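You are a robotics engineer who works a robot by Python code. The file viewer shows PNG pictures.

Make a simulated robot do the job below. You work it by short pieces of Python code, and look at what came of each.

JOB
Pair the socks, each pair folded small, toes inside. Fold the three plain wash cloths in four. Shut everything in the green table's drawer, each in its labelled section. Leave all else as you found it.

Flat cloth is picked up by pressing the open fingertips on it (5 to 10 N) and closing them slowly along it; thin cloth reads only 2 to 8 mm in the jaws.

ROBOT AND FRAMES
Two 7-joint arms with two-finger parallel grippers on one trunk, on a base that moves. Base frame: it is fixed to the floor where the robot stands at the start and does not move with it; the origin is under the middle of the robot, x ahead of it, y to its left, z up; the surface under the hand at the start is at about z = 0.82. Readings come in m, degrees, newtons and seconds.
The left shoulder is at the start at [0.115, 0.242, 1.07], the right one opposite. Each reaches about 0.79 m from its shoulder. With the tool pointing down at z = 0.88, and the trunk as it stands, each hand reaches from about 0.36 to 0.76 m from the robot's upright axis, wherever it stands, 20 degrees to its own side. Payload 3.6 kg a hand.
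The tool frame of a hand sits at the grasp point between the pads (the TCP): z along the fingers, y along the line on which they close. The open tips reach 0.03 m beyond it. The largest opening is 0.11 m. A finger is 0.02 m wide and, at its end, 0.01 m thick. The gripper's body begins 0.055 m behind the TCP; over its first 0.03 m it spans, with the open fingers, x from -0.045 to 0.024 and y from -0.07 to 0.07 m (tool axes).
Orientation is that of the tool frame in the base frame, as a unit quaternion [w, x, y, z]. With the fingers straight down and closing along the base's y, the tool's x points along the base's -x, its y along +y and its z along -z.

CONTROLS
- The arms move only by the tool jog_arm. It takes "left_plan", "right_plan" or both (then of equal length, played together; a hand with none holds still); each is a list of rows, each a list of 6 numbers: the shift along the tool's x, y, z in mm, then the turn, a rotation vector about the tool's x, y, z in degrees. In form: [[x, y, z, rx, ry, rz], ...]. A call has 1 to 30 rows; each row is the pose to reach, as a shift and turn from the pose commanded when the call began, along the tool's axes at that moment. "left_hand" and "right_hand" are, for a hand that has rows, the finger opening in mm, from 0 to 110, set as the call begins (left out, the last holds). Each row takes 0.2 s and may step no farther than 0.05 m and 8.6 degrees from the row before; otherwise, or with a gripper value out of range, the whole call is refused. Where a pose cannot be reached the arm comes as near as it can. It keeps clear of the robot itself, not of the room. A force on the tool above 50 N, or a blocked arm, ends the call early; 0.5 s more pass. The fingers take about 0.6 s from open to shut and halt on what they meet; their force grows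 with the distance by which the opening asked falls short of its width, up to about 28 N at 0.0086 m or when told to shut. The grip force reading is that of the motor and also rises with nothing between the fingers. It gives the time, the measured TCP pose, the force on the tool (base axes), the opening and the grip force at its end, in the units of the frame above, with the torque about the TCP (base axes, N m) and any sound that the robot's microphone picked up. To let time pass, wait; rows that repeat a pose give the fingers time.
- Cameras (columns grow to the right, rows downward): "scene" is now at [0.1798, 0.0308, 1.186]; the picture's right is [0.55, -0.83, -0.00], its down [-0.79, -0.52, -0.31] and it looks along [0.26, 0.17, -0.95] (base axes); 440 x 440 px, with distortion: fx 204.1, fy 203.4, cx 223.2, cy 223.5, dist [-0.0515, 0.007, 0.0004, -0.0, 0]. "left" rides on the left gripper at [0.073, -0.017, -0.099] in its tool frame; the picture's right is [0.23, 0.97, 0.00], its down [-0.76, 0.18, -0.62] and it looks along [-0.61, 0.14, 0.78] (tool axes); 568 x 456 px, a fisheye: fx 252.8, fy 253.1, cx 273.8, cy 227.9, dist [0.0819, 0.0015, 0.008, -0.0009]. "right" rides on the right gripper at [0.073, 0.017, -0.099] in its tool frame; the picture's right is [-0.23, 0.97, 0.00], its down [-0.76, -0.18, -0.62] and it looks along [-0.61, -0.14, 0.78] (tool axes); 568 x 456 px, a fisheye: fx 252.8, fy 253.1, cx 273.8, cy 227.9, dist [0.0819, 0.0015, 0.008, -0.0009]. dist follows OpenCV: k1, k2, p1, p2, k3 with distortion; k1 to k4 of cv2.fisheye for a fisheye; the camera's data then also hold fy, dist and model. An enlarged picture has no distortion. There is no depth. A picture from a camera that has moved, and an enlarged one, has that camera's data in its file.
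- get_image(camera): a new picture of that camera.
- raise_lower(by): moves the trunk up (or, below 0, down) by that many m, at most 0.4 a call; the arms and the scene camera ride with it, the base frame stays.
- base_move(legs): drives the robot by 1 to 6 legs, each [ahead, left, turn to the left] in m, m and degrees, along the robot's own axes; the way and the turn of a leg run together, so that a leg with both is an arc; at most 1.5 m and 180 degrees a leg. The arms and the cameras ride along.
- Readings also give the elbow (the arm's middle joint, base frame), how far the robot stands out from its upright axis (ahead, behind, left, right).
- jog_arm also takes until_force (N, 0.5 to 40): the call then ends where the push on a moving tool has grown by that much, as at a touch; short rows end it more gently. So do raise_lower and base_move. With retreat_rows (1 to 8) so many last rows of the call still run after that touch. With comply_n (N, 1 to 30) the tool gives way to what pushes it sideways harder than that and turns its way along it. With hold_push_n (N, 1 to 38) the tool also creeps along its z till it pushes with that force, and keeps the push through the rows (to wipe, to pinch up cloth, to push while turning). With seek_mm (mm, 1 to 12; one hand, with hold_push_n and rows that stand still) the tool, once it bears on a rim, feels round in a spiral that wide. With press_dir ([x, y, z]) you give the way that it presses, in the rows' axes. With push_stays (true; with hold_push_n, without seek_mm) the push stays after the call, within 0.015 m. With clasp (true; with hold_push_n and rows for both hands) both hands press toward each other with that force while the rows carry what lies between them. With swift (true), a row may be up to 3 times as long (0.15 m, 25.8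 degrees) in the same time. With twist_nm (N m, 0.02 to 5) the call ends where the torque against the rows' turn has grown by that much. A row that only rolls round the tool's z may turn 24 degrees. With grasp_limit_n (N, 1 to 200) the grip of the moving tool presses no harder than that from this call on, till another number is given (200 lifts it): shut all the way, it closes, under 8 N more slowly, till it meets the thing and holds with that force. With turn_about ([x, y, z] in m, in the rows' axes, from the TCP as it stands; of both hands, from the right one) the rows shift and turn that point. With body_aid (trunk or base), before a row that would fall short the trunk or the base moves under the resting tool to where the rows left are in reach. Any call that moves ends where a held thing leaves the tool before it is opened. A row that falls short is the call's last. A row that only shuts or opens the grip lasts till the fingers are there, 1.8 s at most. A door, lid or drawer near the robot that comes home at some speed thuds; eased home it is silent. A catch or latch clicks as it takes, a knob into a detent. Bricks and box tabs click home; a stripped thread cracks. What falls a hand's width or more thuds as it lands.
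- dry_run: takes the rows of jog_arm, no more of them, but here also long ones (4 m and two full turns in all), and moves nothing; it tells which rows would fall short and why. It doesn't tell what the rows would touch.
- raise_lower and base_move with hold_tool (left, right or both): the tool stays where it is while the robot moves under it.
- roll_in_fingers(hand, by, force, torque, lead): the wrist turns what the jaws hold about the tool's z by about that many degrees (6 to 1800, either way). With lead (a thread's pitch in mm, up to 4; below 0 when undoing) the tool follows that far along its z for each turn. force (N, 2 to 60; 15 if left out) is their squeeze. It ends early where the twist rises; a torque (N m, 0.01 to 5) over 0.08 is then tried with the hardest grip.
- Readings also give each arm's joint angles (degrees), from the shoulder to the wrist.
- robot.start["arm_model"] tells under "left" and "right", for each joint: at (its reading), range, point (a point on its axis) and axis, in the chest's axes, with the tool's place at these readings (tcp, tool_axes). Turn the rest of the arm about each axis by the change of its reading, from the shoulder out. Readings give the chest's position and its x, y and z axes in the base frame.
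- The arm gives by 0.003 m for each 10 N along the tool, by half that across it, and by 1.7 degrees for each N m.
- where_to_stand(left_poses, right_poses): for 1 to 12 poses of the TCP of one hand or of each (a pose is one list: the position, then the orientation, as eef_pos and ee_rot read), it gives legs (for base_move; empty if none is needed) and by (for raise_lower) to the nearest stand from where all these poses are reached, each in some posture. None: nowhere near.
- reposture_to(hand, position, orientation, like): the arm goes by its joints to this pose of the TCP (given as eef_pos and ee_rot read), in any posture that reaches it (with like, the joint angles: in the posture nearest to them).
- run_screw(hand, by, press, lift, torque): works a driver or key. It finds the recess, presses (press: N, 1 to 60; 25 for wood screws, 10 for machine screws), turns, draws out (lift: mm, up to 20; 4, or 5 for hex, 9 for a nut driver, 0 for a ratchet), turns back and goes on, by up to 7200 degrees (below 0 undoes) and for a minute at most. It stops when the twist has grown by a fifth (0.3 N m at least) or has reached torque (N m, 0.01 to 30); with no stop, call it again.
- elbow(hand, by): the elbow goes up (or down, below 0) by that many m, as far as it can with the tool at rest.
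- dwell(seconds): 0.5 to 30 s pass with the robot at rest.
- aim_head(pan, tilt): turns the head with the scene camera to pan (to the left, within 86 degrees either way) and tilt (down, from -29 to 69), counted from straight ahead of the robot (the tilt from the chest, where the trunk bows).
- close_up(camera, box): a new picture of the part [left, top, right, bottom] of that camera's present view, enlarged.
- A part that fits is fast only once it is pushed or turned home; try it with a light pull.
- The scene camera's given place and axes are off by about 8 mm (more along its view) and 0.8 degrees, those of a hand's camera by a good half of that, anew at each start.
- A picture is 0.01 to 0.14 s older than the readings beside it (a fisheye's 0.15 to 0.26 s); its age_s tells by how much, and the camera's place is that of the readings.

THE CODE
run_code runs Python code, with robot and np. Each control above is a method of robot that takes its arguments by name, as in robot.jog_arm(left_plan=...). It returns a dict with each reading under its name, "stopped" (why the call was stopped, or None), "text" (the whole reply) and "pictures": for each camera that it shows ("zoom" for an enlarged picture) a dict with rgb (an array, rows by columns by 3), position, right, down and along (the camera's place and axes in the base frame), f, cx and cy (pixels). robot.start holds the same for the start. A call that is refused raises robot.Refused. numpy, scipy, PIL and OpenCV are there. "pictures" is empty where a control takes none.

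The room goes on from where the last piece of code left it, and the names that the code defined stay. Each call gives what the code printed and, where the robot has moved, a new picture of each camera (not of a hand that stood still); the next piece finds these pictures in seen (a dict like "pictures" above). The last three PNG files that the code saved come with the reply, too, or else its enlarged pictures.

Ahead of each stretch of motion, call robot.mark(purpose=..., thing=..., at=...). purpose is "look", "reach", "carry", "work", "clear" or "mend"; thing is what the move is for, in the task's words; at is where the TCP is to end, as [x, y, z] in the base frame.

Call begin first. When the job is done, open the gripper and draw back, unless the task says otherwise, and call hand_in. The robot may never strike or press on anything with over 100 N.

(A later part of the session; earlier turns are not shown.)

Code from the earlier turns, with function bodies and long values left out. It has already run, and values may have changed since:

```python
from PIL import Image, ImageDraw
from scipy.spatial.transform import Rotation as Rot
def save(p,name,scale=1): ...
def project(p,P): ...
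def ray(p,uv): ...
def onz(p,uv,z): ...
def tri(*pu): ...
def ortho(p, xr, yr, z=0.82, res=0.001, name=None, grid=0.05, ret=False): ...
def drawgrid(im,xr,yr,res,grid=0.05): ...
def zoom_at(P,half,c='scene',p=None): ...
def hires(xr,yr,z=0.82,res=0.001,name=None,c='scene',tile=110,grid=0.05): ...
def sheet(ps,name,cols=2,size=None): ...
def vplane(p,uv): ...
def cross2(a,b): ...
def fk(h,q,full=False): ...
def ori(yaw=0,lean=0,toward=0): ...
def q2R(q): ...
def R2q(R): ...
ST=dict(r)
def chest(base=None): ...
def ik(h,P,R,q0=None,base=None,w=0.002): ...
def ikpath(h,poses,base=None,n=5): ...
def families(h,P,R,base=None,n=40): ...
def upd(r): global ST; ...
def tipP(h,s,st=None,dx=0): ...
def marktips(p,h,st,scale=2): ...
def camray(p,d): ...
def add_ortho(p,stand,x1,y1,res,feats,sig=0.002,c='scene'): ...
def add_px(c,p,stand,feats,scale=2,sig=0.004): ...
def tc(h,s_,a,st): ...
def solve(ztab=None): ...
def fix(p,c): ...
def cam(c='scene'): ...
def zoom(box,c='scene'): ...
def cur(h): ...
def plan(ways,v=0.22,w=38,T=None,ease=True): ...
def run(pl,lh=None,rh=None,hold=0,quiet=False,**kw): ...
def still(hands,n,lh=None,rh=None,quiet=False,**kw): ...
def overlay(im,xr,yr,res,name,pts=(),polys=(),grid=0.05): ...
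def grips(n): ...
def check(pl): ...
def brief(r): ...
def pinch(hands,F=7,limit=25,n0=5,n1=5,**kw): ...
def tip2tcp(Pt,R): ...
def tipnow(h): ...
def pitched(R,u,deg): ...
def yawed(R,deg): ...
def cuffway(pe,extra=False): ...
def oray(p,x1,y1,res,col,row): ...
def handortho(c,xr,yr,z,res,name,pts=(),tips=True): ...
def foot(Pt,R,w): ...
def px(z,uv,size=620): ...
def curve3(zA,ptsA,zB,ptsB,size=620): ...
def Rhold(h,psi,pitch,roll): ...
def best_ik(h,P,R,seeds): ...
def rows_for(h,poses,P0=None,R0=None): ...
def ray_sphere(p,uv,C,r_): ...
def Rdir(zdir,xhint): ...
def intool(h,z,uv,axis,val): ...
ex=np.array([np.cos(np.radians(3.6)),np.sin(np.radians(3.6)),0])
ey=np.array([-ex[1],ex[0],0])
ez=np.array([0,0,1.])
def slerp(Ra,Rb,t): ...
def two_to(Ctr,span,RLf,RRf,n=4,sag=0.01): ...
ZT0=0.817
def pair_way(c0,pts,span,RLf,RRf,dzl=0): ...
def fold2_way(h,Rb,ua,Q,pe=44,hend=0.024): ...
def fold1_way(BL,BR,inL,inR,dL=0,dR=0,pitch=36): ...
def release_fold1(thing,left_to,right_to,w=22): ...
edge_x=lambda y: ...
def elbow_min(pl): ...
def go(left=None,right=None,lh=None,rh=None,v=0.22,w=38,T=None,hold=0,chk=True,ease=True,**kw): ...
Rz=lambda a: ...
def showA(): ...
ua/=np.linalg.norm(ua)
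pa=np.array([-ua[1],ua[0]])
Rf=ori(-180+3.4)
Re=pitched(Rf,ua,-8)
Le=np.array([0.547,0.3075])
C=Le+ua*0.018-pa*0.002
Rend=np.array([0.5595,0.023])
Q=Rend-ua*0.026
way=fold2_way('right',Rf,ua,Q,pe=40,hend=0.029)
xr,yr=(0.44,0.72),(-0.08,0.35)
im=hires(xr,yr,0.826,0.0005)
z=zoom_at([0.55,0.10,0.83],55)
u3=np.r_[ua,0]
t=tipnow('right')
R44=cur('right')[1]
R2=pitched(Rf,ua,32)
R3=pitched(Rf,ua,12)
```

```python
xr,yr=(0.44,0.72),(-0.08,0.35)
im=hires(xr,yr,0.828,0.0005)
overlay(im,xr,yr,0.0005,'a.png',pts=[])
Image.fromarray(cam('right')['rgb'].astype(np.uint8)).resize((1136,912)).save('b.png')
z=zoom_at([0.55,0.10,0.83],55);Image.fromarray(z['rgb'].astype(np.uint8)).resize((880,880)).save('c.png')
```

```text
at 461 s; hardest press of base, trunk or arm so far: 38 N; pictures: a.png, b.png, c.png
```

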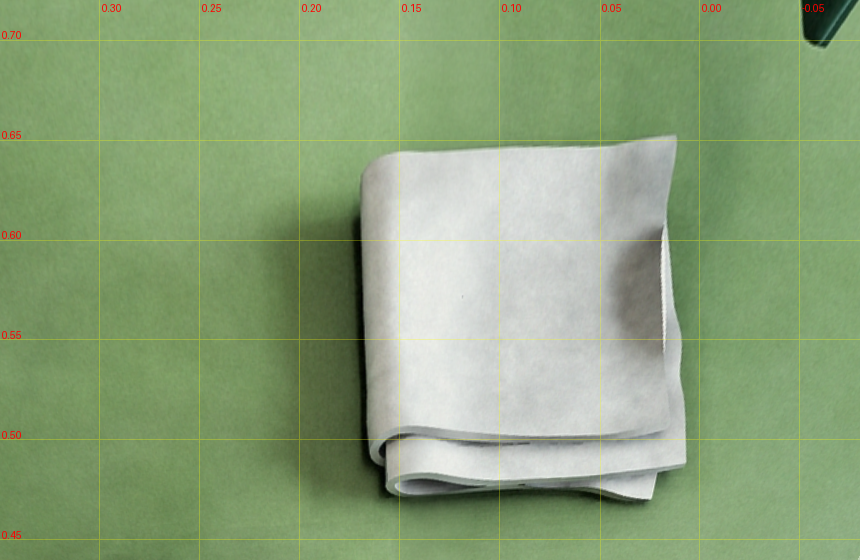

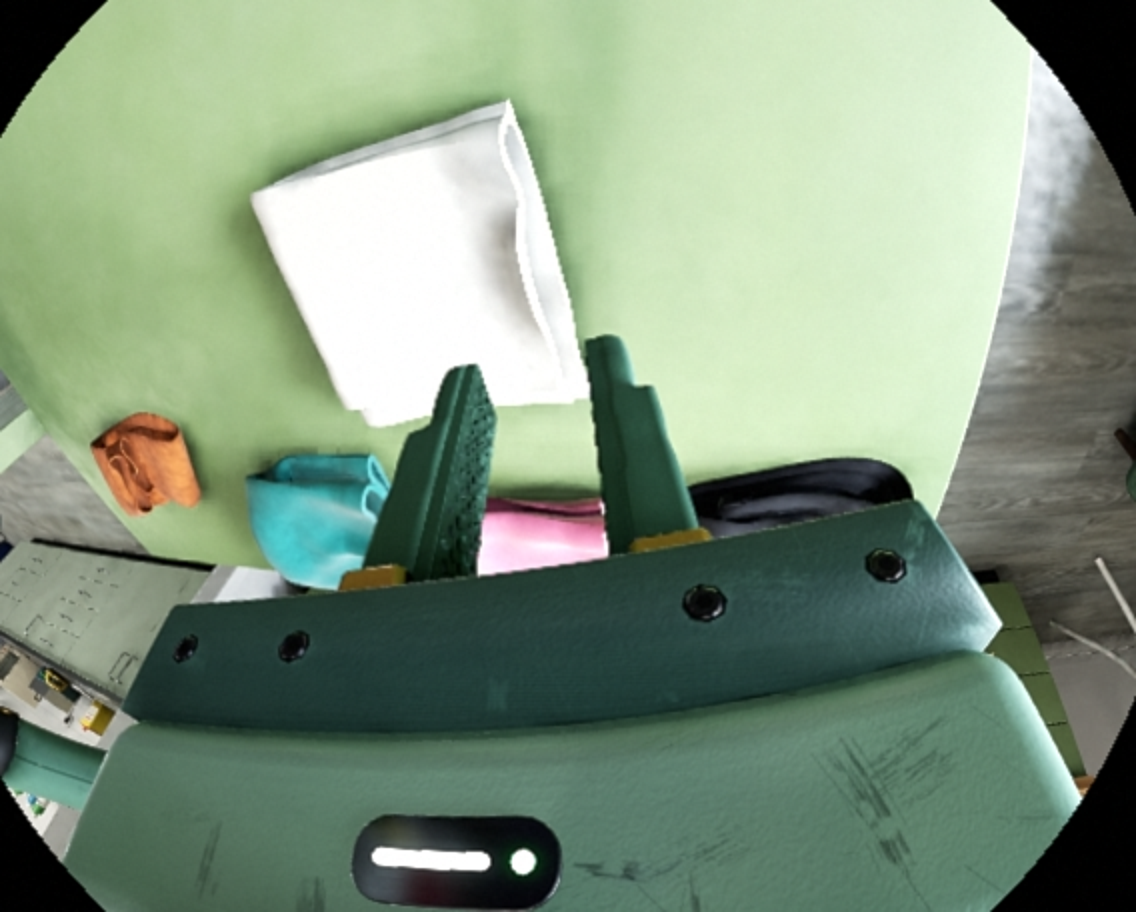

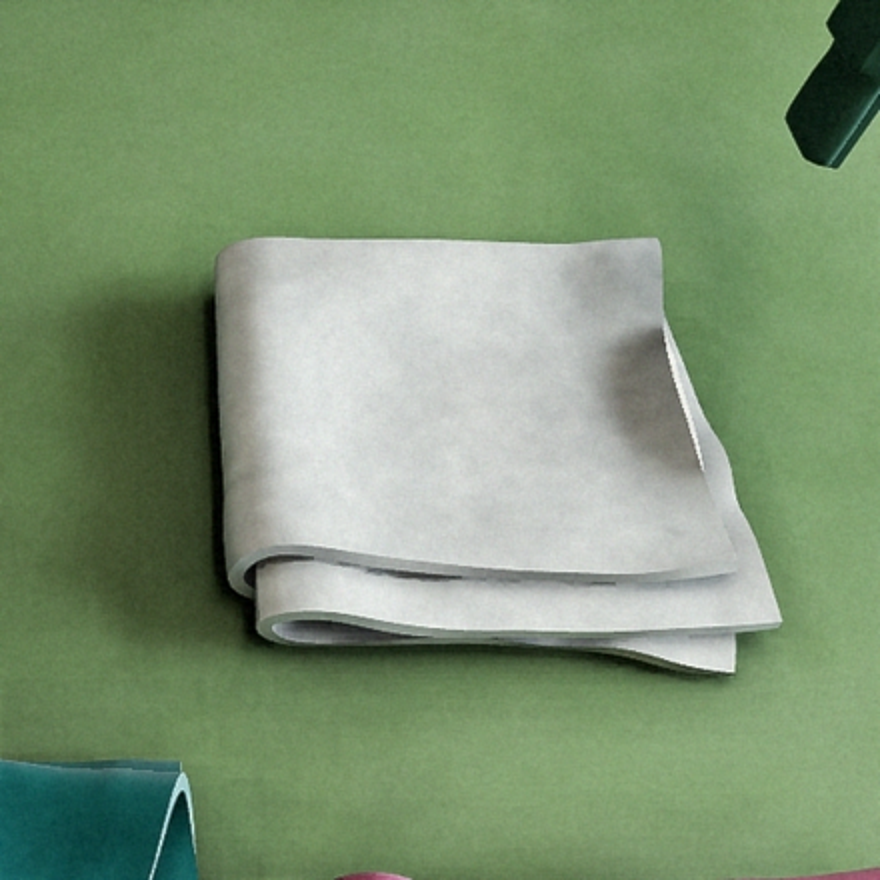

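```python
pr=cam('right')
print('cabinet foot',onz(pr,(995/2,580/2),0.0),'sideboard',onz(pr,(215/2,568/2),0.0),onz(pr,(35/2,541/2),0.0))
pl_=cam('left');Image.fromarray(pl_['rgb'].astype(np.uint8)).resize((1136,912)).save('a.png')
zs=zoom([170,330,310,440]);Image.fromarray(zs['rgb'].astype(np.uint8)).resize((880,880)).save('c.png')
print(ST['chest position'],ST['chest axes'],ST['trunk travel left (down, up)'])
```

```text
cabinet foot [[-0.8116 -1.1556  0.    ]] sideboard [[-1.0934  2.4688  0.    ]] [[-1.3194  5.5926  0.    ]]
[0.09, 0.1867, 1.0762] [[0.9626, 0.059, -0.2645], [-0.0611, 0.9981, 0.0001], [0.264, 0.016, 0.9644]] [-0.188, 0.575]
at 461 s; hardest press of base, trunk or arm so far: 38 N; pictures: a.png, c.png
```

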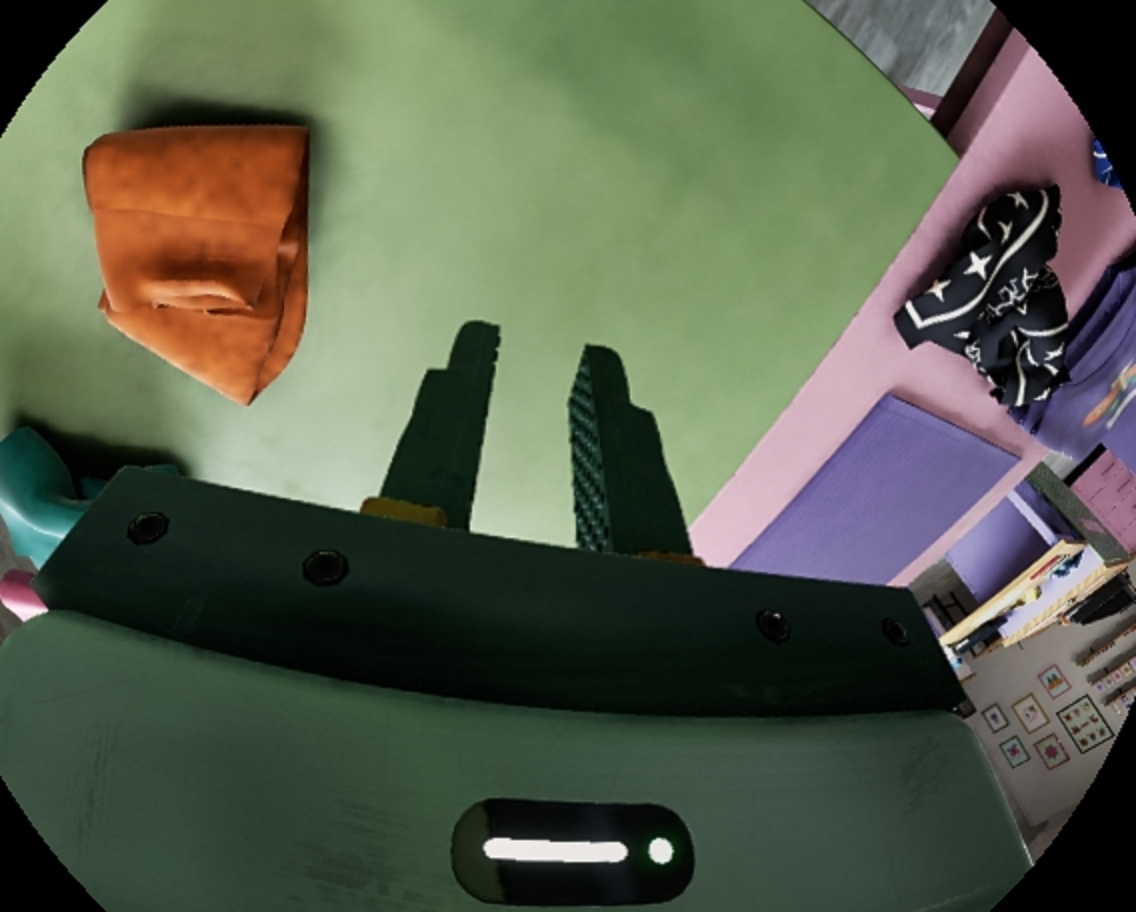

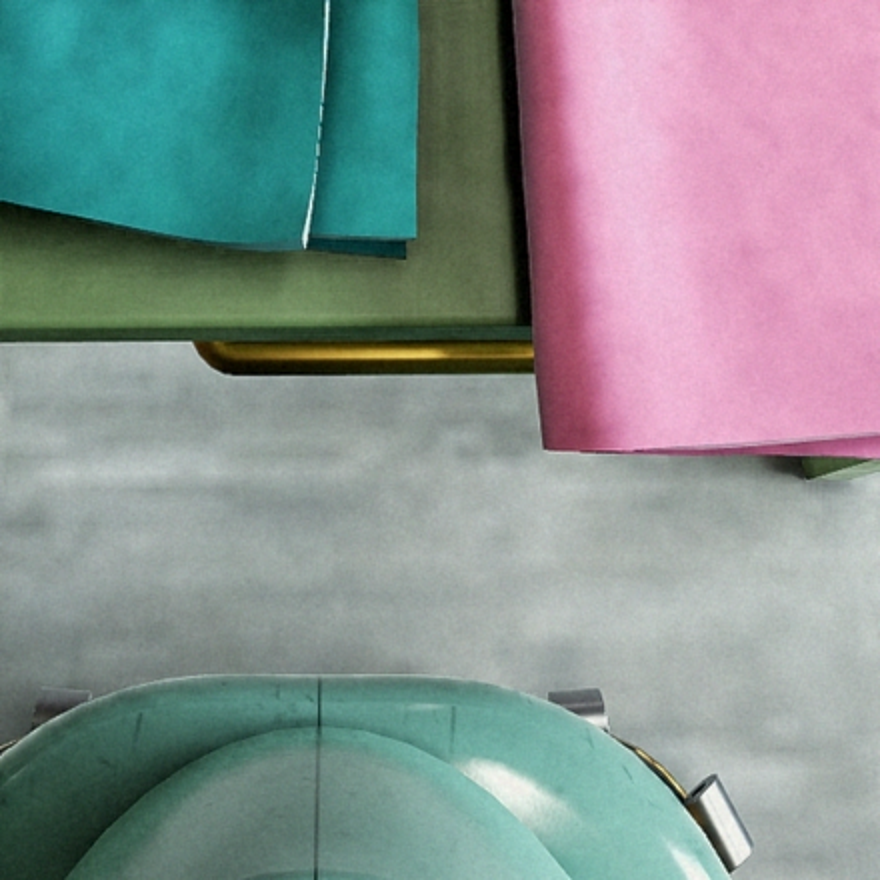

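```python
robot.mark(purpose='look',thing='floor behind the robot',at=list(cur('right')[0]))
upd(robot.aim_head(pan=-86,tilt=50))
p=cam('scene');I=Image.fromarray(p['rgb'].astype(np.uint8)).resize((1100,1100));D=ImageDraw.Draw(I)
for x in(-0.3,-0.5,-0.7,-0.9):
    q=project(p,np.array([[x,y,0] for y in np.linspace(-1.2,0.4,17)]))*2.5;q=q[np.isfinite(q).all(1)];D.line([tuple(a) for a in q],fill=(255,0,0),width=1);D.text(tuple(q[8]),str(x),fill=(255,255,0))
for y in(-0.8,-0.4,-0.15,0.15):
    q=project(p,np.array([[x,y,0] for x in np.linspace(-1.0,0.2,13)]))*2.5;q=q[np.isfinite(q).all(1)];D.line([tuple(a) for a in q],fill=(0,0,255),width=1);D.text(tuple(q[6]),'y%g'%y,fill=(0,255,255))
I.save('a.png')
```

```text
at 463 s; hardest press of base, trunk or arm so far: 38 N; pictures: scene, a.png
```

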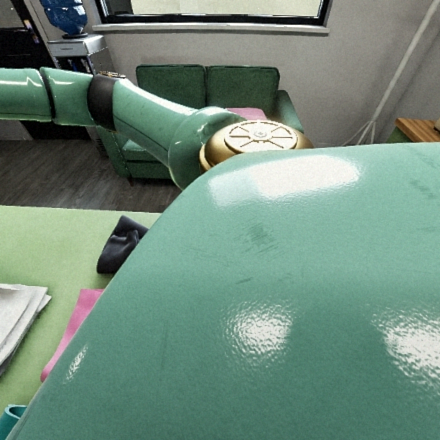

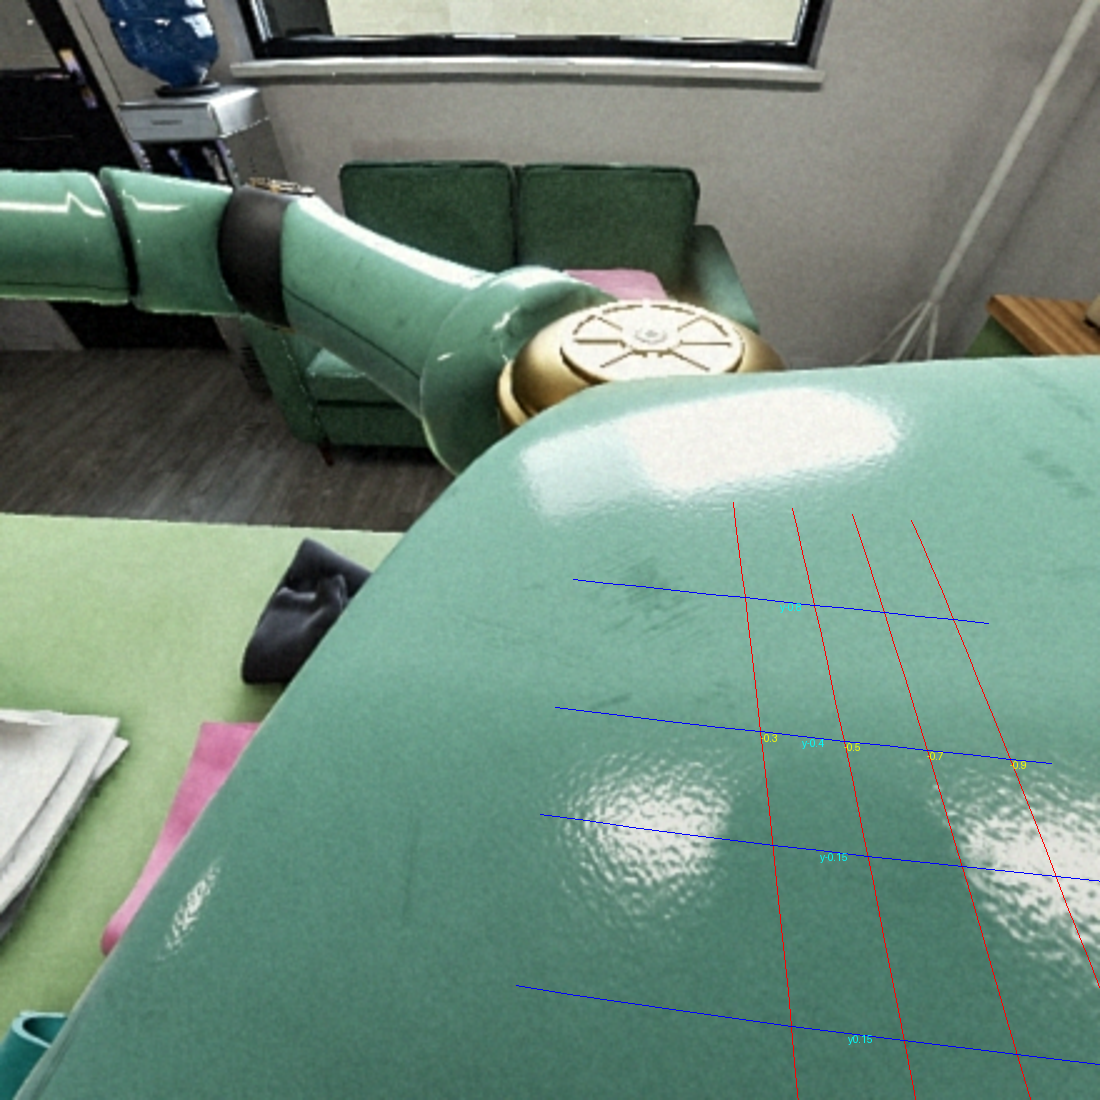

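```python
robot.mark(purpose='reach',thing="green table's drawer handle",at=[0.24,-0.025,0.97])
upd(robot.aim_head(pan=0,tilt=42))
r=upd(robot.base_move(legs=[[-0.32,0,0]]));brief(r);print(ST['robot x, y, heading'],r['stopped'])
```

```text
t=467.2 
 L P[0.225, 0.4965, 0.9891] F[-0.2, -0.4, -0.4] w0.0218 g0.1 q[129, 57, -102, 103, 125, -101, -4] el[-0.06, 0.66, 1.14]
 R P[0.2407, -0.031, 0.9707] F[0.4, -0.1, -0.5] w0.0286 g0.0 q[103, 46, -71, 95, -124, 122, 9] el[0.05, -0.27, 1.07]
 hardest press of base, trunk or arm so far: 38 N
[-0.3257, 0.164, 3.2] None
at 467 s; hardest press of base, trunk or arm so far: 38 N; pictures: scene, right, left
```

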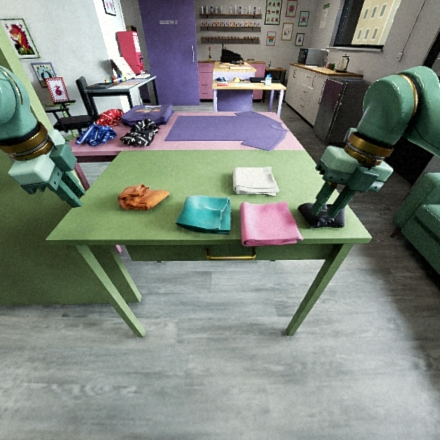

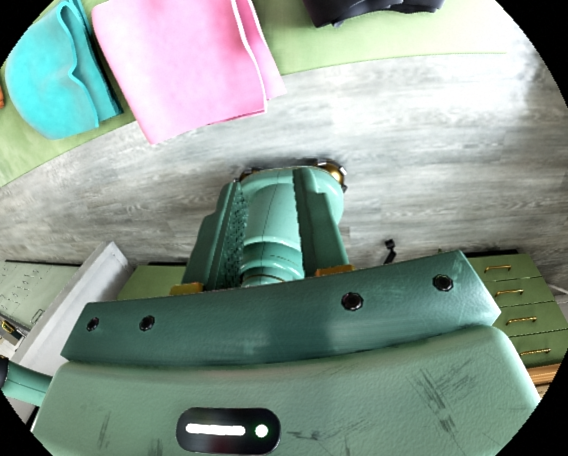

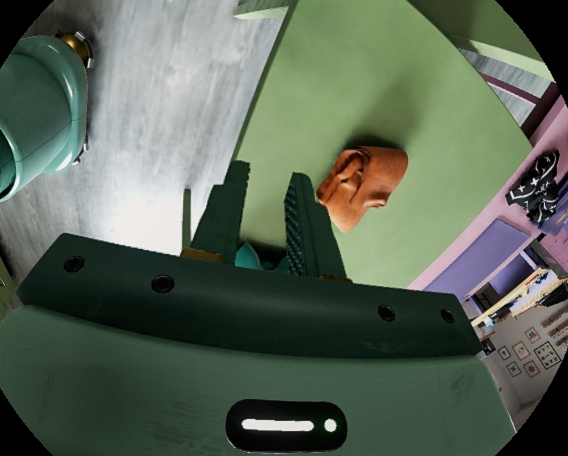

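```python
Image.fromarray(cam('scene')['rgb'].astype(np.uint8)).resize((1100,1100)).save('a.png')
zs=zoom_at([0.27,0.167,0.75],45);Image.fromarray(zs['rgb'].astype(np.uint8)).resize((880,880)).save('c.png')
Image.fromarray(cam('right')['rgb'].astype(np.uint8)).resize((1136,912)).save('b.png')
```

```text
at 467 s; hardest press of base, trunk or arm so far: 38 N; pictures: a.png, c.png, b.png
```

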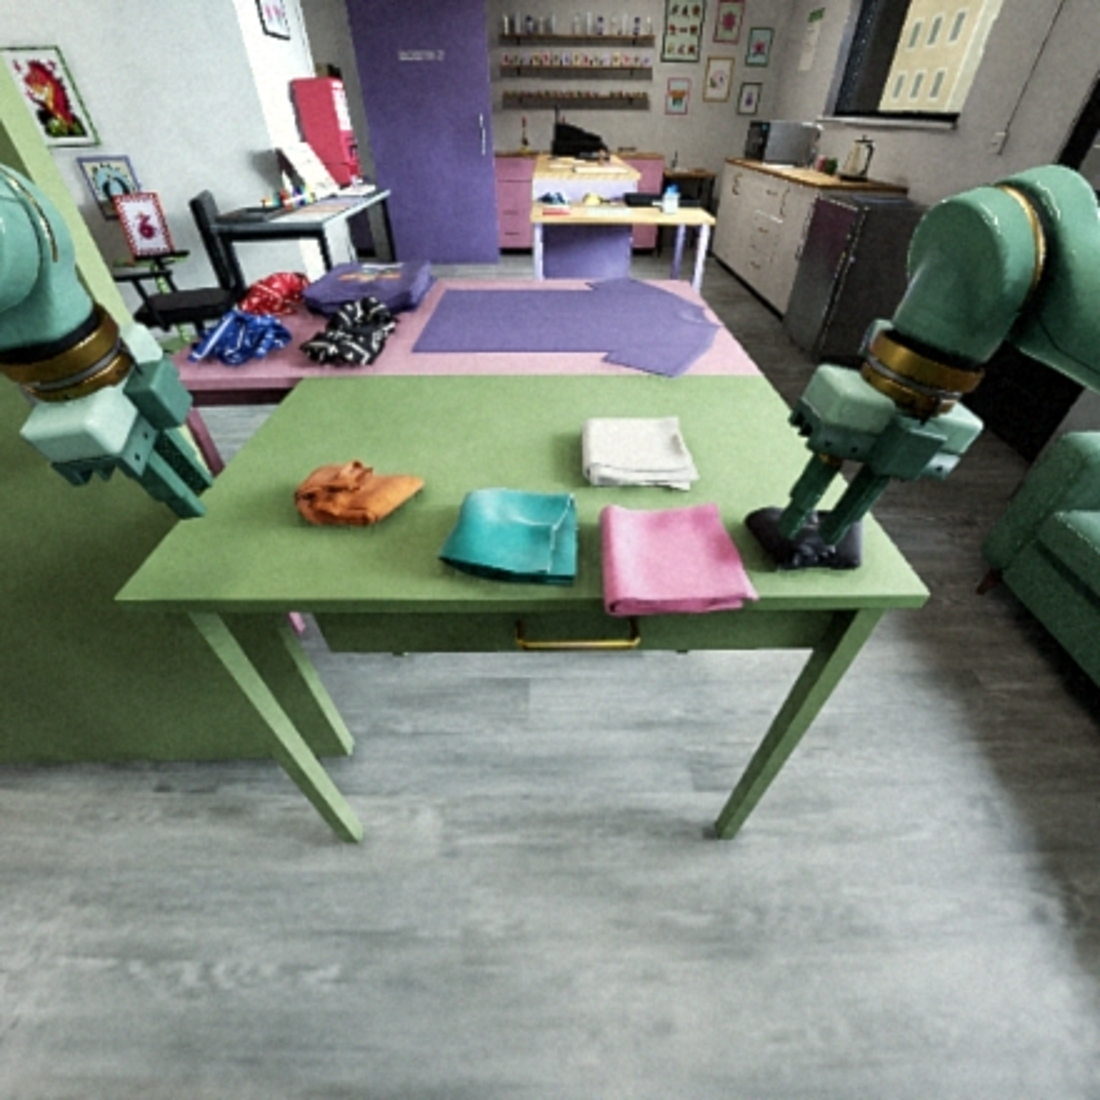

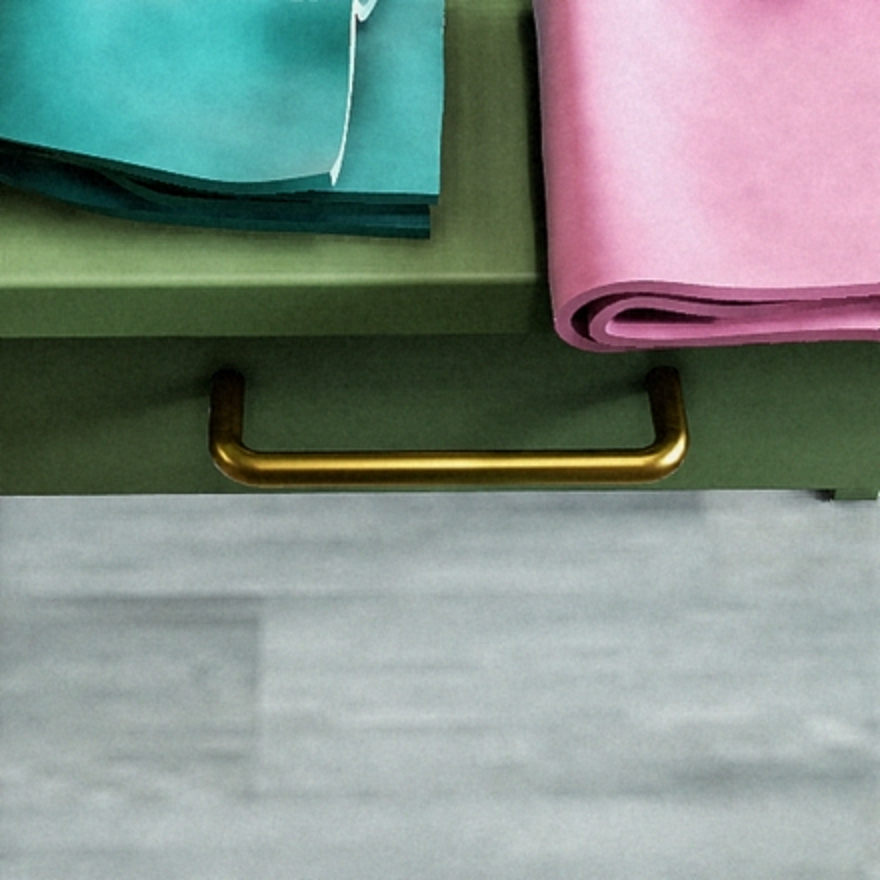

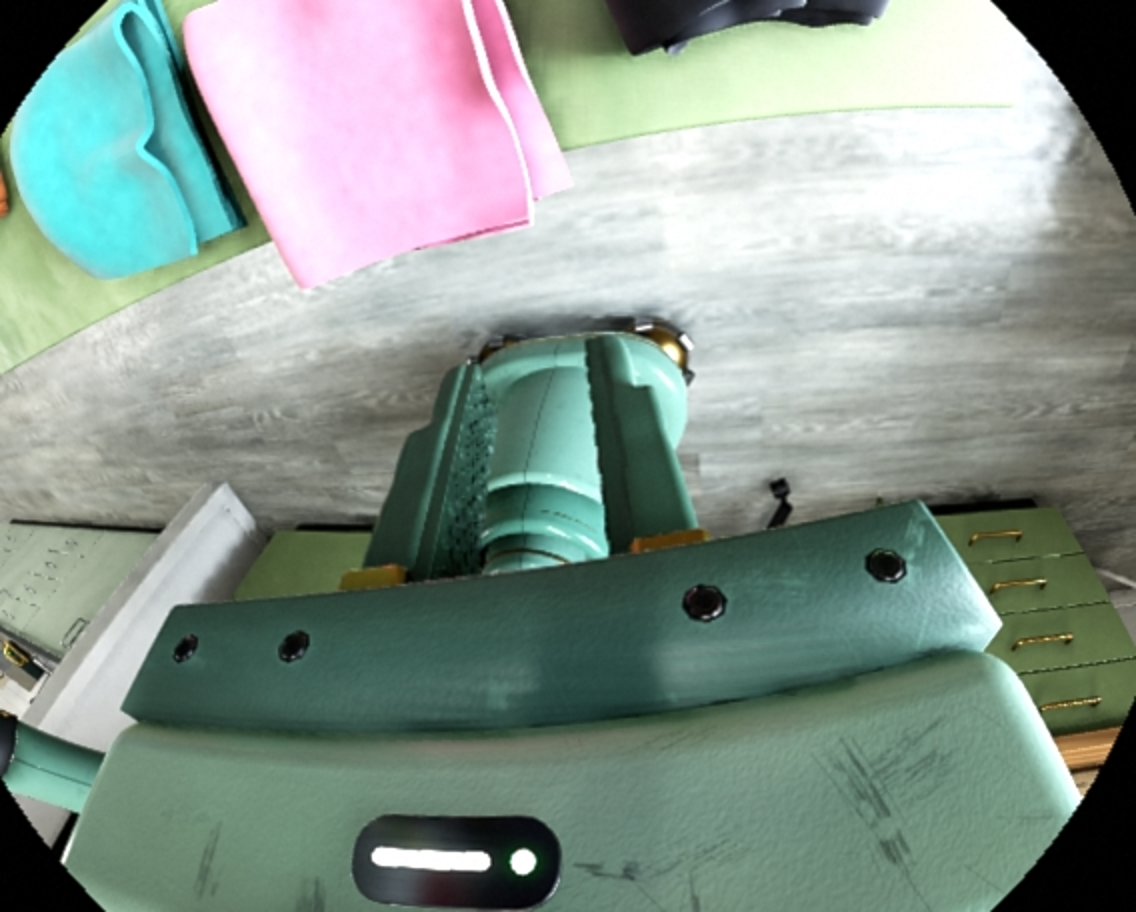

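```python
pr=cam('right');ps=cam('scene')
print('caster',onz(pr,(780/2,485/2),0.03),'desk foot',onz(pr,(1030/2,500/2),0),onz(pr,(330/2,524/2),0),'wall end',onz(pr,(225/2,483/2),0))
print(ps['position'])
c_old=np.array(ps['position'])+np.array([0.3195,0.018,0])+np.array([0.002,0,-0.004])
# earlier view: outer silhouette of bar through (0.2588,0.18,0.829)
d_old=np.array([0.2588,0.18,0.829])-c_old
for nm,uv in[('bar mid',(450,468)),('bar L',(235,470)),('bar R',(668,466))]:
    r_=ray(zs,px(zs,uv,880))[0];o=np.array(zs['position'])
    n=np.cross(d_old,ey);n/=np.linalg.norm(n);n*=np.sign(n[0])
    t=((c_old-o)@n+0.006)/(r_@n);print(nm,np.round(o+r_*t,4))
    if nm=='bar mid': HB=o+r_*t
for nm,uv in[('stem L root',(228,380)),('stem R root',(663,377))]: print(nm,np.round(onz(zs,px(zs,uv,880),HB[2]),4))
root=onz(zs,px(zs,(445,378),880),HB[2])[0]
def onplane(p,uv,P0,n):
    r_=ray(p,uv)[0];o=np.array(p['position']);return o+r_*((np.array(P0)-o)@n)/(r_@n)
print('front bottom',onplane(zs,px(zs,(445,492),880),root,ex),'table edge top',onz(zs,px(zs,(400,281),880),ZT0))
te=onz(zs,px(zs,(400,281),880),ZT0)[0]
print('table underside',onplane(zs,px(zs,(400,335),880),te,ex))
print('front L,R bottom',onplane(ps,(331/2.5,652/2.5),root,ex),onplane(ps,(812/2.5,649/2.5),root,ex))
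```

```text
caster [[-0.6568 -0.3089  0.03  ]] desk foot [[-0.7557 -1.1153  0.    ]] [[-0.9248  1.3079  0.    ]] wall end [[-0.7153  1.788   0.    ]]
[-0.1015  0.1707  1.2147]
bar mid [0.276  0.1642 0.7277]
bar L [0.2719 0.2302 0.7273]
bar R [0.2802 0.0971 0.728 ]
stem L root [[0.3073 0.2361 0.7277]]
stem R root [[0.3162 0.0966 0.7277]]
front bottom [0.3121 0.1649 0.6678] table edge top [[0.2702 0.1806 0.817 ]]
table underside [0.2702 0.1803 0.7947]
front L,R bottom [0.2916 0.4904 0.6688] [ 0.332  -0.1519  0.668 ]
at 467 s; hardest press of base, trunk or arm so far: 38 N; pictures: none, as the robot has not moved
```

```python
DRX=0.27
def go(left=None,right=None,lh=None,rh=None,v=0.22,w=38,T=None,hold=0,chk=True,ease=True,**kw):
    pl=plan({h:x for h,x in(('left',left),('right',right)) if x},v,w,T,ease)
    if chk and not check(pl): raise RuntimeError('out of reach')
    if chk:
        for h,E in elbow_min(pl).items():
            bad=((E[:,0]>0.16)&(E[:,2]<0.935))|((E[:,0]>DRX-0.09)&(E[:,2]<0.90))
            if bad.any(): raise RuntimeError('%s elbow would sink to %s'%(h,np.round(E[bad][0],3)))
    return run(pl,lh,rh,hold,**kw)
def Rbar(p,yaw=20):
    z=ex*np.sin(np.radians(p))-ez*np.cos(np.radians(p));y=ex*np.cos(np.radians(p))+ez*np.sin(np.radians(p))
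    R=np.stack([np.cross(y,z),y,z],1)
    return R@Rot.from_euler('y',yaw,degrees=True).as_matrix()
print(np.round(Rbar(80),2))
RH=Rbar(80)
pre=HB-RH[:,2]*0.085
wr=[([0.18,0.01,0.94],ori(-140,30,25)),([0.15,0.08,0.83],ori(-100,60,25)),(pre,RH)]
pull=[(HB-ex*d-Rbar(p)[:,2]*0.008,Rbar(p)) for d,p in[(0,80),(0.06,78),(0.14,52),(0.21,28),(0.27,10),(0.31,4)]]
ikpath('right',wr+pull)
t=robot.dry_run(right_plan=rows_for('right',wr+pull))['text'];print(t[:700])
```

```text
[[-0.4   0.17  0.9 ]
 [ 0.92  0.01  0.4 ]
 [ 0.06  0.98 -0.16]]
right [0.18 0.01 0.94] err 0.000 0.0 q [  96.   55.  -71.  132. -142.  101.    7.] elbow [ 0.01 -0.3   1.05]
right [0.15 0.08 0.83] err 0.024 15.5 q [  -4.   -8.   -2.  135. -163.   65. -109.] elbow [-0.28 -0.03  0.77]
right [0.199 0.13  0.742] err 0.000 0.0 q [  -1.  -15.  -10.  109. -154.   26. -143.] elbow [-0.26  0.01  0.77]
right [0.269 0.161 0.729] err 0.000 0.0 q [  13.  -18.   -8.   93. -154.   22. -143.] elbow [-0.19  0.03  0.77]
right [0.209 0.157 0.729] err 0.000 0.0 q [   1.  -20.  -10.  104. -157.   25. -144.] elbow [-0.25  0.04  0.78]
right [0.131 0.152 0.732] err 0.020 14.1 q [ -12.  -22.   -7.  119. -163.   49. -144.] elbow [-0.31  0.04  0.8 ]
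right [0.063 0.148 0.734] err 0.011 7.7 q [ 113.   12. -134.  129. -163.   63.   28.] elbow [ 0.11 -0.1   1.09]
right [0.005 0.144 0.735] err 0.000 0.0 q [ 104.   21. -128.  135. -161.   65.   24.] elbow [ 0.11 -0.15  1.04]
right [-0.034  0.142  0.735] err 0.000 0.0 q [ 101.   20. -127.  139. -159.   65.   25.] elbow [ 0.1  -0.14  1.03]
right hand would fall short: row 2, 3, 4, 5, 6, 7, 8 (row 2: joint 4, 5 at its end (1 is at the shoulder); short by 0.073 m and 27.0 degrees; another posture of the arm reaches the last pose; with body_aid the robot looks for a place from which the rows are in reach)
at 467 s; hardest press of base, trunk or arm so far: 38 N; pictures: scene
```

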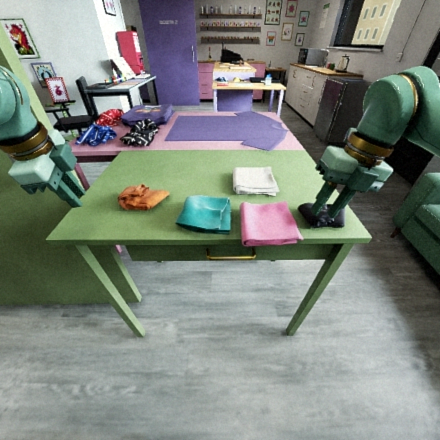

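```python
def scan(h,Pb,ps_,yaws,flip=False):
    for p in ps_:
        for yw in yaws:
            R=Rbar(p,yw)
            if flip: R=R@Rz(180)
            P=Pb-R[:,2]*0.014
            P0,R0=cur(h)
            mid=(np.array([0.21,(P0[1]+P[1])/2,0.88]),slerp(R0,R,0.55))
            way=[mid,(P-R[:,2]*0.06,R),(P,R)]
            t=robot.dry_run(**{h+'_plan':rows_for(h,way)})['text']
            q=np.array(ST[h+'_joint angles'],float);Pa,Ra=P0,R0
            for Pn,Rn in way:
                for s in np.linspace(0,1,5)[1:]: q,e,ea,el=ik(h,Pa+(Pn-Pa)*s,slerp(Ra,Rn,s),q)
                Pa,Ra=Pn,Rn
            print(h,p,yw,'OK' if 'fall short' not in t else t[t.find('(row'):][:70],np.round(q),np.round(el,2),round(e,3))
scan('right',HB+ey*0.04,[50,58,66],[5,15,28])
scan('left',HB+ey*0.04,[50,58,66],[-5,-15,-28])
```

```text
right 50 5 OK [ 115.  -10. -146.   92. -163.   63.   35.] [0.1  0.02 1.1 ] 0.001
right 50 15 (row 2: joint 3, 5 at its end (1 is at the shoulder); short by 0.047 m [ 117.   -7. -146.   93. -163.   51.   38.] [ 0.1  -0.    1.11] 0.008
right 50 28 (row 2: joint 5 at its end (1 is at the shoulder); short by 0.079 m an [  59.   24.  -69.   93. -163.   46.  -50.] [ 0.02 -0.17  0.87] 0.009
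right 58 5 (row 2: joint 3, 5 at its end (1 is at the shoulder); short by 0.031 m [ 114.  -13. -146.   90. -163.   70.   32.] [0.1  0.03 1.09] 0.009
right 58 15 (row 2: joint 3, 5 at its end (1 is at the shoulder); short by 0.075 m [ 116.  -10. -146.   92. -163.   58.   35.] [0.1  0.01 1.1 ] 0.016
right 58 28 (row 2: joint 5 at its end (1 is at the shoulder); short by 0.107 m an [  23.   -6.  -18.   93. -163.   46. -117.] [-0.13 -0.03  0.77] 0.01
right 66 5 (row 2: joint 3, 5 at its end (1 is at the shoulder); short by 0.061 m [ 113.  -16. -146.   88. -163.   76.   30.] [0.09 0.05 1.08] 0.017
right 66 15 (row 2: joint 3, 5 at its end (1 is at the shoulder); short by 0.098 m [ 115.  -13. -146.   90. -163.   65.   32.] [0.1  0.03 1.1 ] 0.024
right 66 28 (row 2: joint 5 at its end (1 is at the shoulder); short by 0.128 m an [ 117.   -8. -146.   90. -163.   48.   33.] [0.1  0.   1.11] 0.031
left 50 -5 OK [  91.   13. -113.   95.   42.  -83.   43.] [0.07 0.47 0.98] 0.0
left 50 -15 OK [  86.   20. -108.   98.   30.  -70.   34.] [0.06 0.51 0.96] 0.0
left 50 -28 OK [ 79.  28. -99.  98.  19. -49.  19.] [0.03 0.54 0.94] 0.0
left 58 -5 OK [  89.   12. -116.   96.   33.  -88.   50.] [0.07 0.46 0.97] 0.0
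left 58 -15 OK [  85.   20. -110.   98.   19.  -74.   41.] [0.05 0.5  0.95] 0.0
left 58 -28 OK [  76.   28. -100.   99.    5.  -51.   27.] [0.02 0.54 0.93] 0.0
left 66 -5 OK [  87.   11. -118.   94.   25.  -94.   56.] [0.07 0.46 0.96] 0.0
left 66 -15 OK [  82.   19. -113.   97.   10.  -78.   47.] [0.05 0.5  0.94] 0.0
left 66 -28 OK [  74.   27. -102.   97.   -8.  -54.   34.] [0.02 0.54 0.92] 0.0
at 467 s; hardest press of base, trunk or arm so far: 38 N; pictures: scene
```

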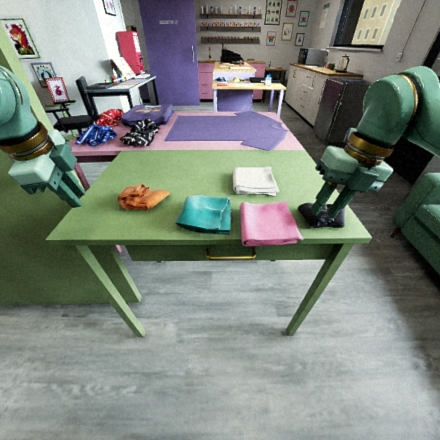

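```python
HG=HB+ey*0.012
YB=-14
RH=Rbar(74,YB)
pre=HG-RH[:,2]*0.085
wl=[([0.175,0.39,0.93],Rbar(32,YB)),([0.16,0.27,0.82],Rbar(58,YB)),(pre,RH)]
pull=[(HG-ex*d-Rbar(p,YB)[:,2]*0.010,Rbar(p,YB)) for d,p in[(0,74),(0.05,70),(0.13,46),(0.20,24),(0.27,8),(0.31,2)]]
ikpath('left',wl+pull)
t=robot.dry_run(left_plan=rows_for('left',wl+pull))['text'];print(t[:500])
```

```text
left [0.175 0.39  0.93 ] err 0.000 0.0 q [116.  62. -98. 132.  89. -75.   4.] elbow [-0.07  0.68  1.1 ]
left [0.16 0.27 0.82] err 0.000 0.0 q [  85.   37. -106.  134.   29.  -98.   43.] elbow [0.01 0.59 0.97]
left [0.195 0.192 0.75 ] err 0.000 0.0 q [  75.   18. -112.  107.    6.  -99.   51.] elbow [0.03 0.5  0.91]
left [0.266 0.178 0.73 ] err 0.000 0.0 q [  79.   12. -114.   90.    4.  -84.   52.] elbow [0.05 0.46 0.92]
left [0.216 0.175 0.731] err 0.000 0.0 q [  76.   14. -112.  100.    9.  -93.   51.] elbow [0.04 0.47 0.91]
left [0.138 0.17  0.734] err 0.000 0.0 q [  76.   18. -104.  116.   37.  -99.   46.] elbow [0.04 0.49 0.91]
left [0.072 0.166 0.737] err 0.000 0.0 q [  76.   18.  -99.  123.   62. -101.   47.] elbow [0.04 0.49 0.92]
left [0.004 0.162 0.737] err 0.000 0.0 q [  76.   17.  -98.  127.   76. -101.   51.] elbow [0.04 0.49 0.92]
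left [-0.035  0.159  0.737] err 0.000 0.0 q [  74.   16.  -99.  129.   80. -101.   55.] elbow [0.03 0.48 0.91]
every row is in reach
at 467 s; hardest press of base, trunk or arm so far: 38 N; pictures: scene
```

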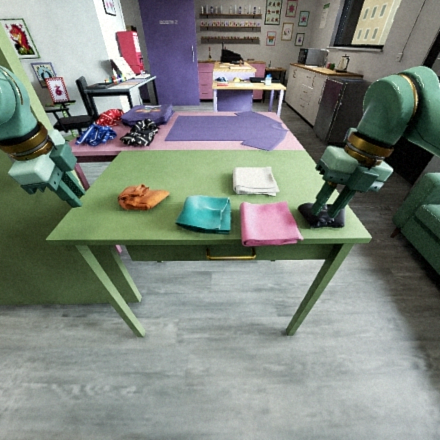

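```python
robot.mark(purpose='reach',thing="green table's drawer handle",at=list(HG-RH[:,2]*0.01))
go(left=wl,lh=36,v=0.2)
zl=zoom_at(HG,110,'left');Image.fromarray(zl['rgb'].astype(np.uint8)).resize((880,880)).save('a.png')
zs=zoom_at([0.27,0.167,0.75],45);Image.fromarray(zs['rgb'].astype(np.uint8)).resize((880,880)).save('c.png')
print(project(zl,np.array([HB,HB+ey*0.066,HB-ey*0.066]))*880/568)
```

```text
t=470.1 
 L P[0.1941, 0.1913, 0.7512] F[0.0, 0.0, 0.1] w0.0359 g0.2 q[76, 18, -113, 107, 7, -100, 52] el[0.03, 0.49, 0.91]
 R P[0.2399, -0.0312, 0.9718] F[0.4, 0.3, -0.2] w0.0286 g0.0 q[103, 46, -71, 95, -124, 122, 9] el[0.05, -0.27, 1.07]
 hardest press of base, trunk or arm so far: 38 N
[[435.0064 549.9117]
 [508.7119 241.1234]
 [392.6933 727.1823]]
at 470 s; hardest press of base, trunk or arm so far: 38 N; pictures: scene, left, a.png, c.png
```

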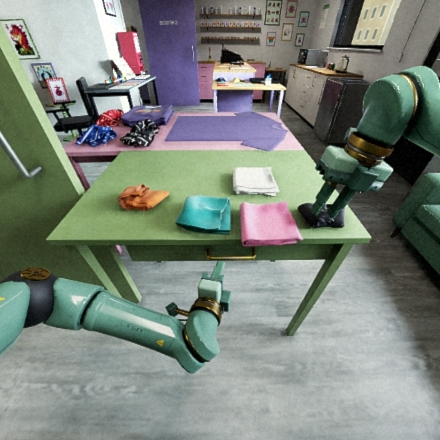

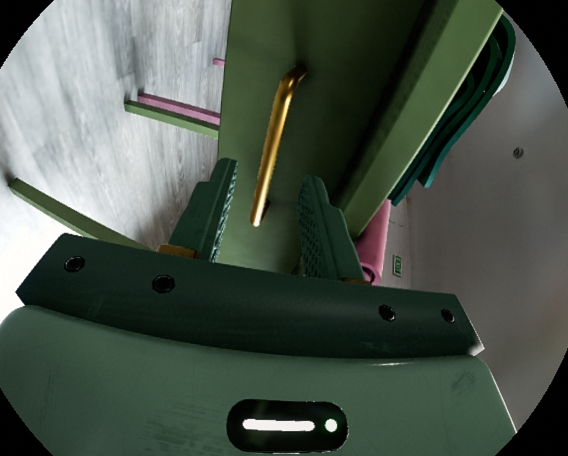

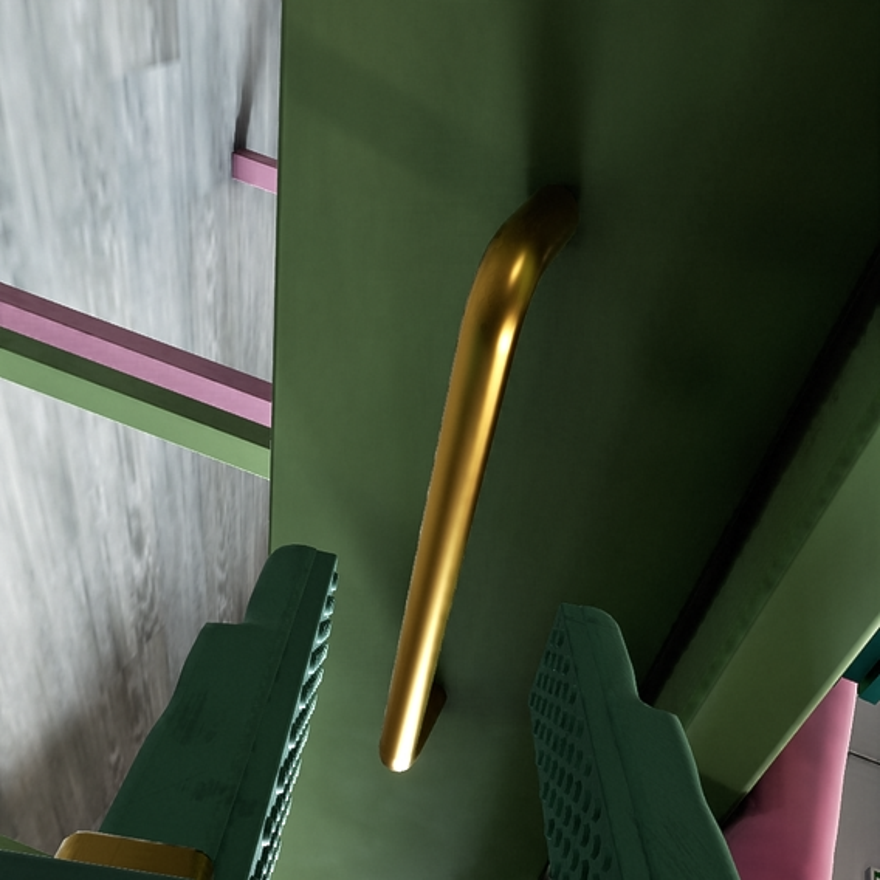

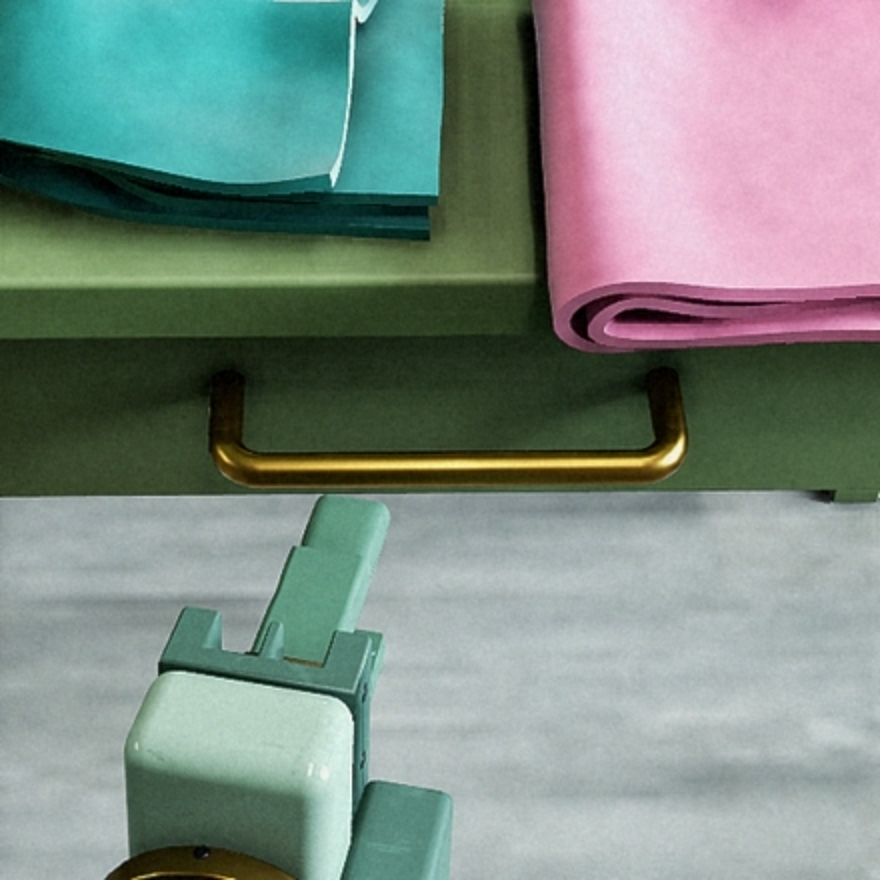

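```python
def planeof(p,a,b):
    n=np.cross(ray(p,px(p,a,880))[0],ray(p,px(p,b,880))[0]);n/=np.linalg.norm(n);return n,n@np.array(p['position'])
n1,d1=planeof(zl,(478,380),(404,730));n2,d2=planeof(zs,(260,470),(640,467))
dirb=np.cross(n1,n2);dirb/=np.linalg.norm(dirb);dirb*=np.sign(dirb[1]);print('bar dir',dirb,ey)
Pb=np.linalg.solve(np.array([n1,n2,ey]),np.array([d1,d2,HG@ey]));print('bar',Pb,HG)
for nm,a,b in[('rootL',(557,205),(228,383)),('rootR',(436,697),(663,380))]:
    print(nm,tri((zl,px(zl,a,880)),(zs,px(zs,b,880))))
```

```text
bar dir [-0.0382  0.9987 -0.034 ] [-0.0628  0.998   0.    ]
bar [0.2741 0.1761 0.7292] [0.2752 0.1762 0.7277]
rootL (array([0.303 , 0.2329, 0.73  ]), [0.0028512676417840337, 0.0028511745169212885])
rootR (array([0.3057, 0.0959, 0.7355]), [0.0028982168593220292, 0.0028978158733132644])
at 470 s; hardest press of base, trunk or arm so far: 38 N; pictures: none, as the robot has not moved
```

```python
HG=np.array([0.274,0.176,0.729])
def barpose(d,p): 
    R=Rbar(p,YB);return (HG-ex*d-R[:,2]*0.011,R)
go(left=[barpose(0,74)],v=0.09,quiet=True)
still(['left'],3,lh=0,grasp_limit_n=20)
robot.mark(purpose='work',thing="green table's drawer, pull it open",at=list(barpose(0.27,8)[0]))
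r=go(left=[barpose(0.025,73)],v=0.025,until_force=20)
print(r['text'][-300:])
```

```text
t=473.2 
 L P[0.2633, 0.1786, 0.7317] F[-1.2, 0.5, 1.5] w0.0109 g17.6 q[81, 12, -116, 90, 5, -86, 54] el[0.05, 0.46, 0.93]
 R P[0.2398, -0.0312, 0.9718] F[0.3, 0.0, -0.4] w0.0286 g0.0 q[103, 46, -71, 95, -124, 122, 9] el[0.05, -0.27, 1.07]
 hardest press of base, trunk or arm so far: 38 N
t=474.9 
 L P[0.2403, 0.1772, 0.7326] F[3.1, 0.6, 1.9] w0.0109 g17.2 q[79, 13, -114, 95, 6, -90, 53] el[0.04, 0.47, 0.92]
 R P[0.2401, -0.031, 0.9716] F[0.2, 0.2, -0.2] w0.0286 g0.1 q[103, 46, -71, 95, -124, 122, 9] el[0.05, -0.27, 1.07]
 hardest press of base, trunk or arm so far: 38 N
9, 0.574]
robot x, y, heading: [-0.3254, 0.164, 3.3]
stands out: [0.66, 0.33, 0.35, 0.52]
chest position: [-0.23, 0.1678, 1.0762]
chest axes: [[0.9631, 0.0496, -0.2644], [-0.0515, 0.9987, -0.0001], [0.2641, 0.0137, 0.9644]]
head pan, tilt: [0.1, 41.9]
hardest press of base, trunk or arm so far: 38 N
at 475 s; hardest press of base, trunk or arm so far: 38 N; pictures: scene, left
```

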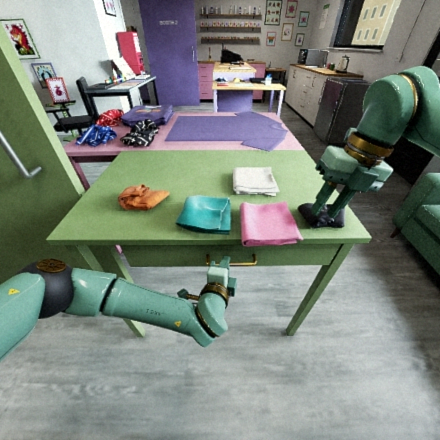

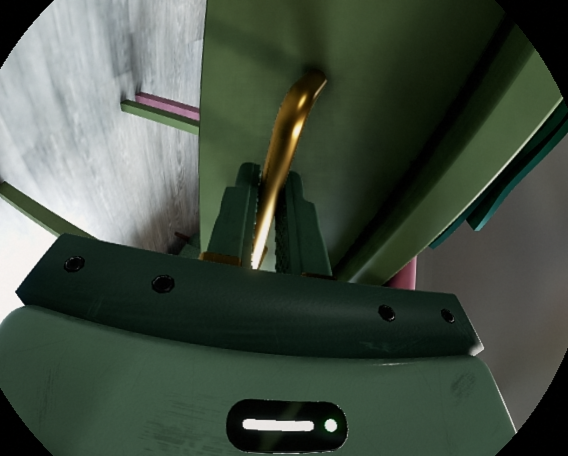

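```python
way=[barpose(0.06,68),barpose(0.12,52),barpose(0.17,40)]
rest=[barpose(0.22,30),barpose(0.27,24),barpose(0.31,22)]
print(robot.dry_run(left_plan=rows_for('left',way+rest))['text'][:300])
go(left=way,v=0.08,w=22)
```

```text
left hand would fall short: row 5, 6 (row 5: the arm would meet the robot's body; short by 0.029 m and 4.0 degrees; the last pose is in reach with the trunk moved by 0.1 m; with body_aid the robot looks for a place from which the rows are in reach)
t=477.5 
 L P[0.0973, 0.1693, 0.7401] F[2.0, 5.4, 8.2] w0.0109 g16.6 q[74, 18, -103, 122, 44, -107, 50] el[0.03, 0.49, 0.9]
 R P[0.2398, -0.0308, 0.9719] F[0.3, -0.1, -0.1] w0.0286 g0.0 q[103, 46, -71, 95, -124, 122, 9] el[0.05, -0.27, 1.07]
 hardest press of base, trunk or arm so far: 38 N
at 478 s; hardest press of base, trunk or arm so far: 38 N; pictures: scene, left
```

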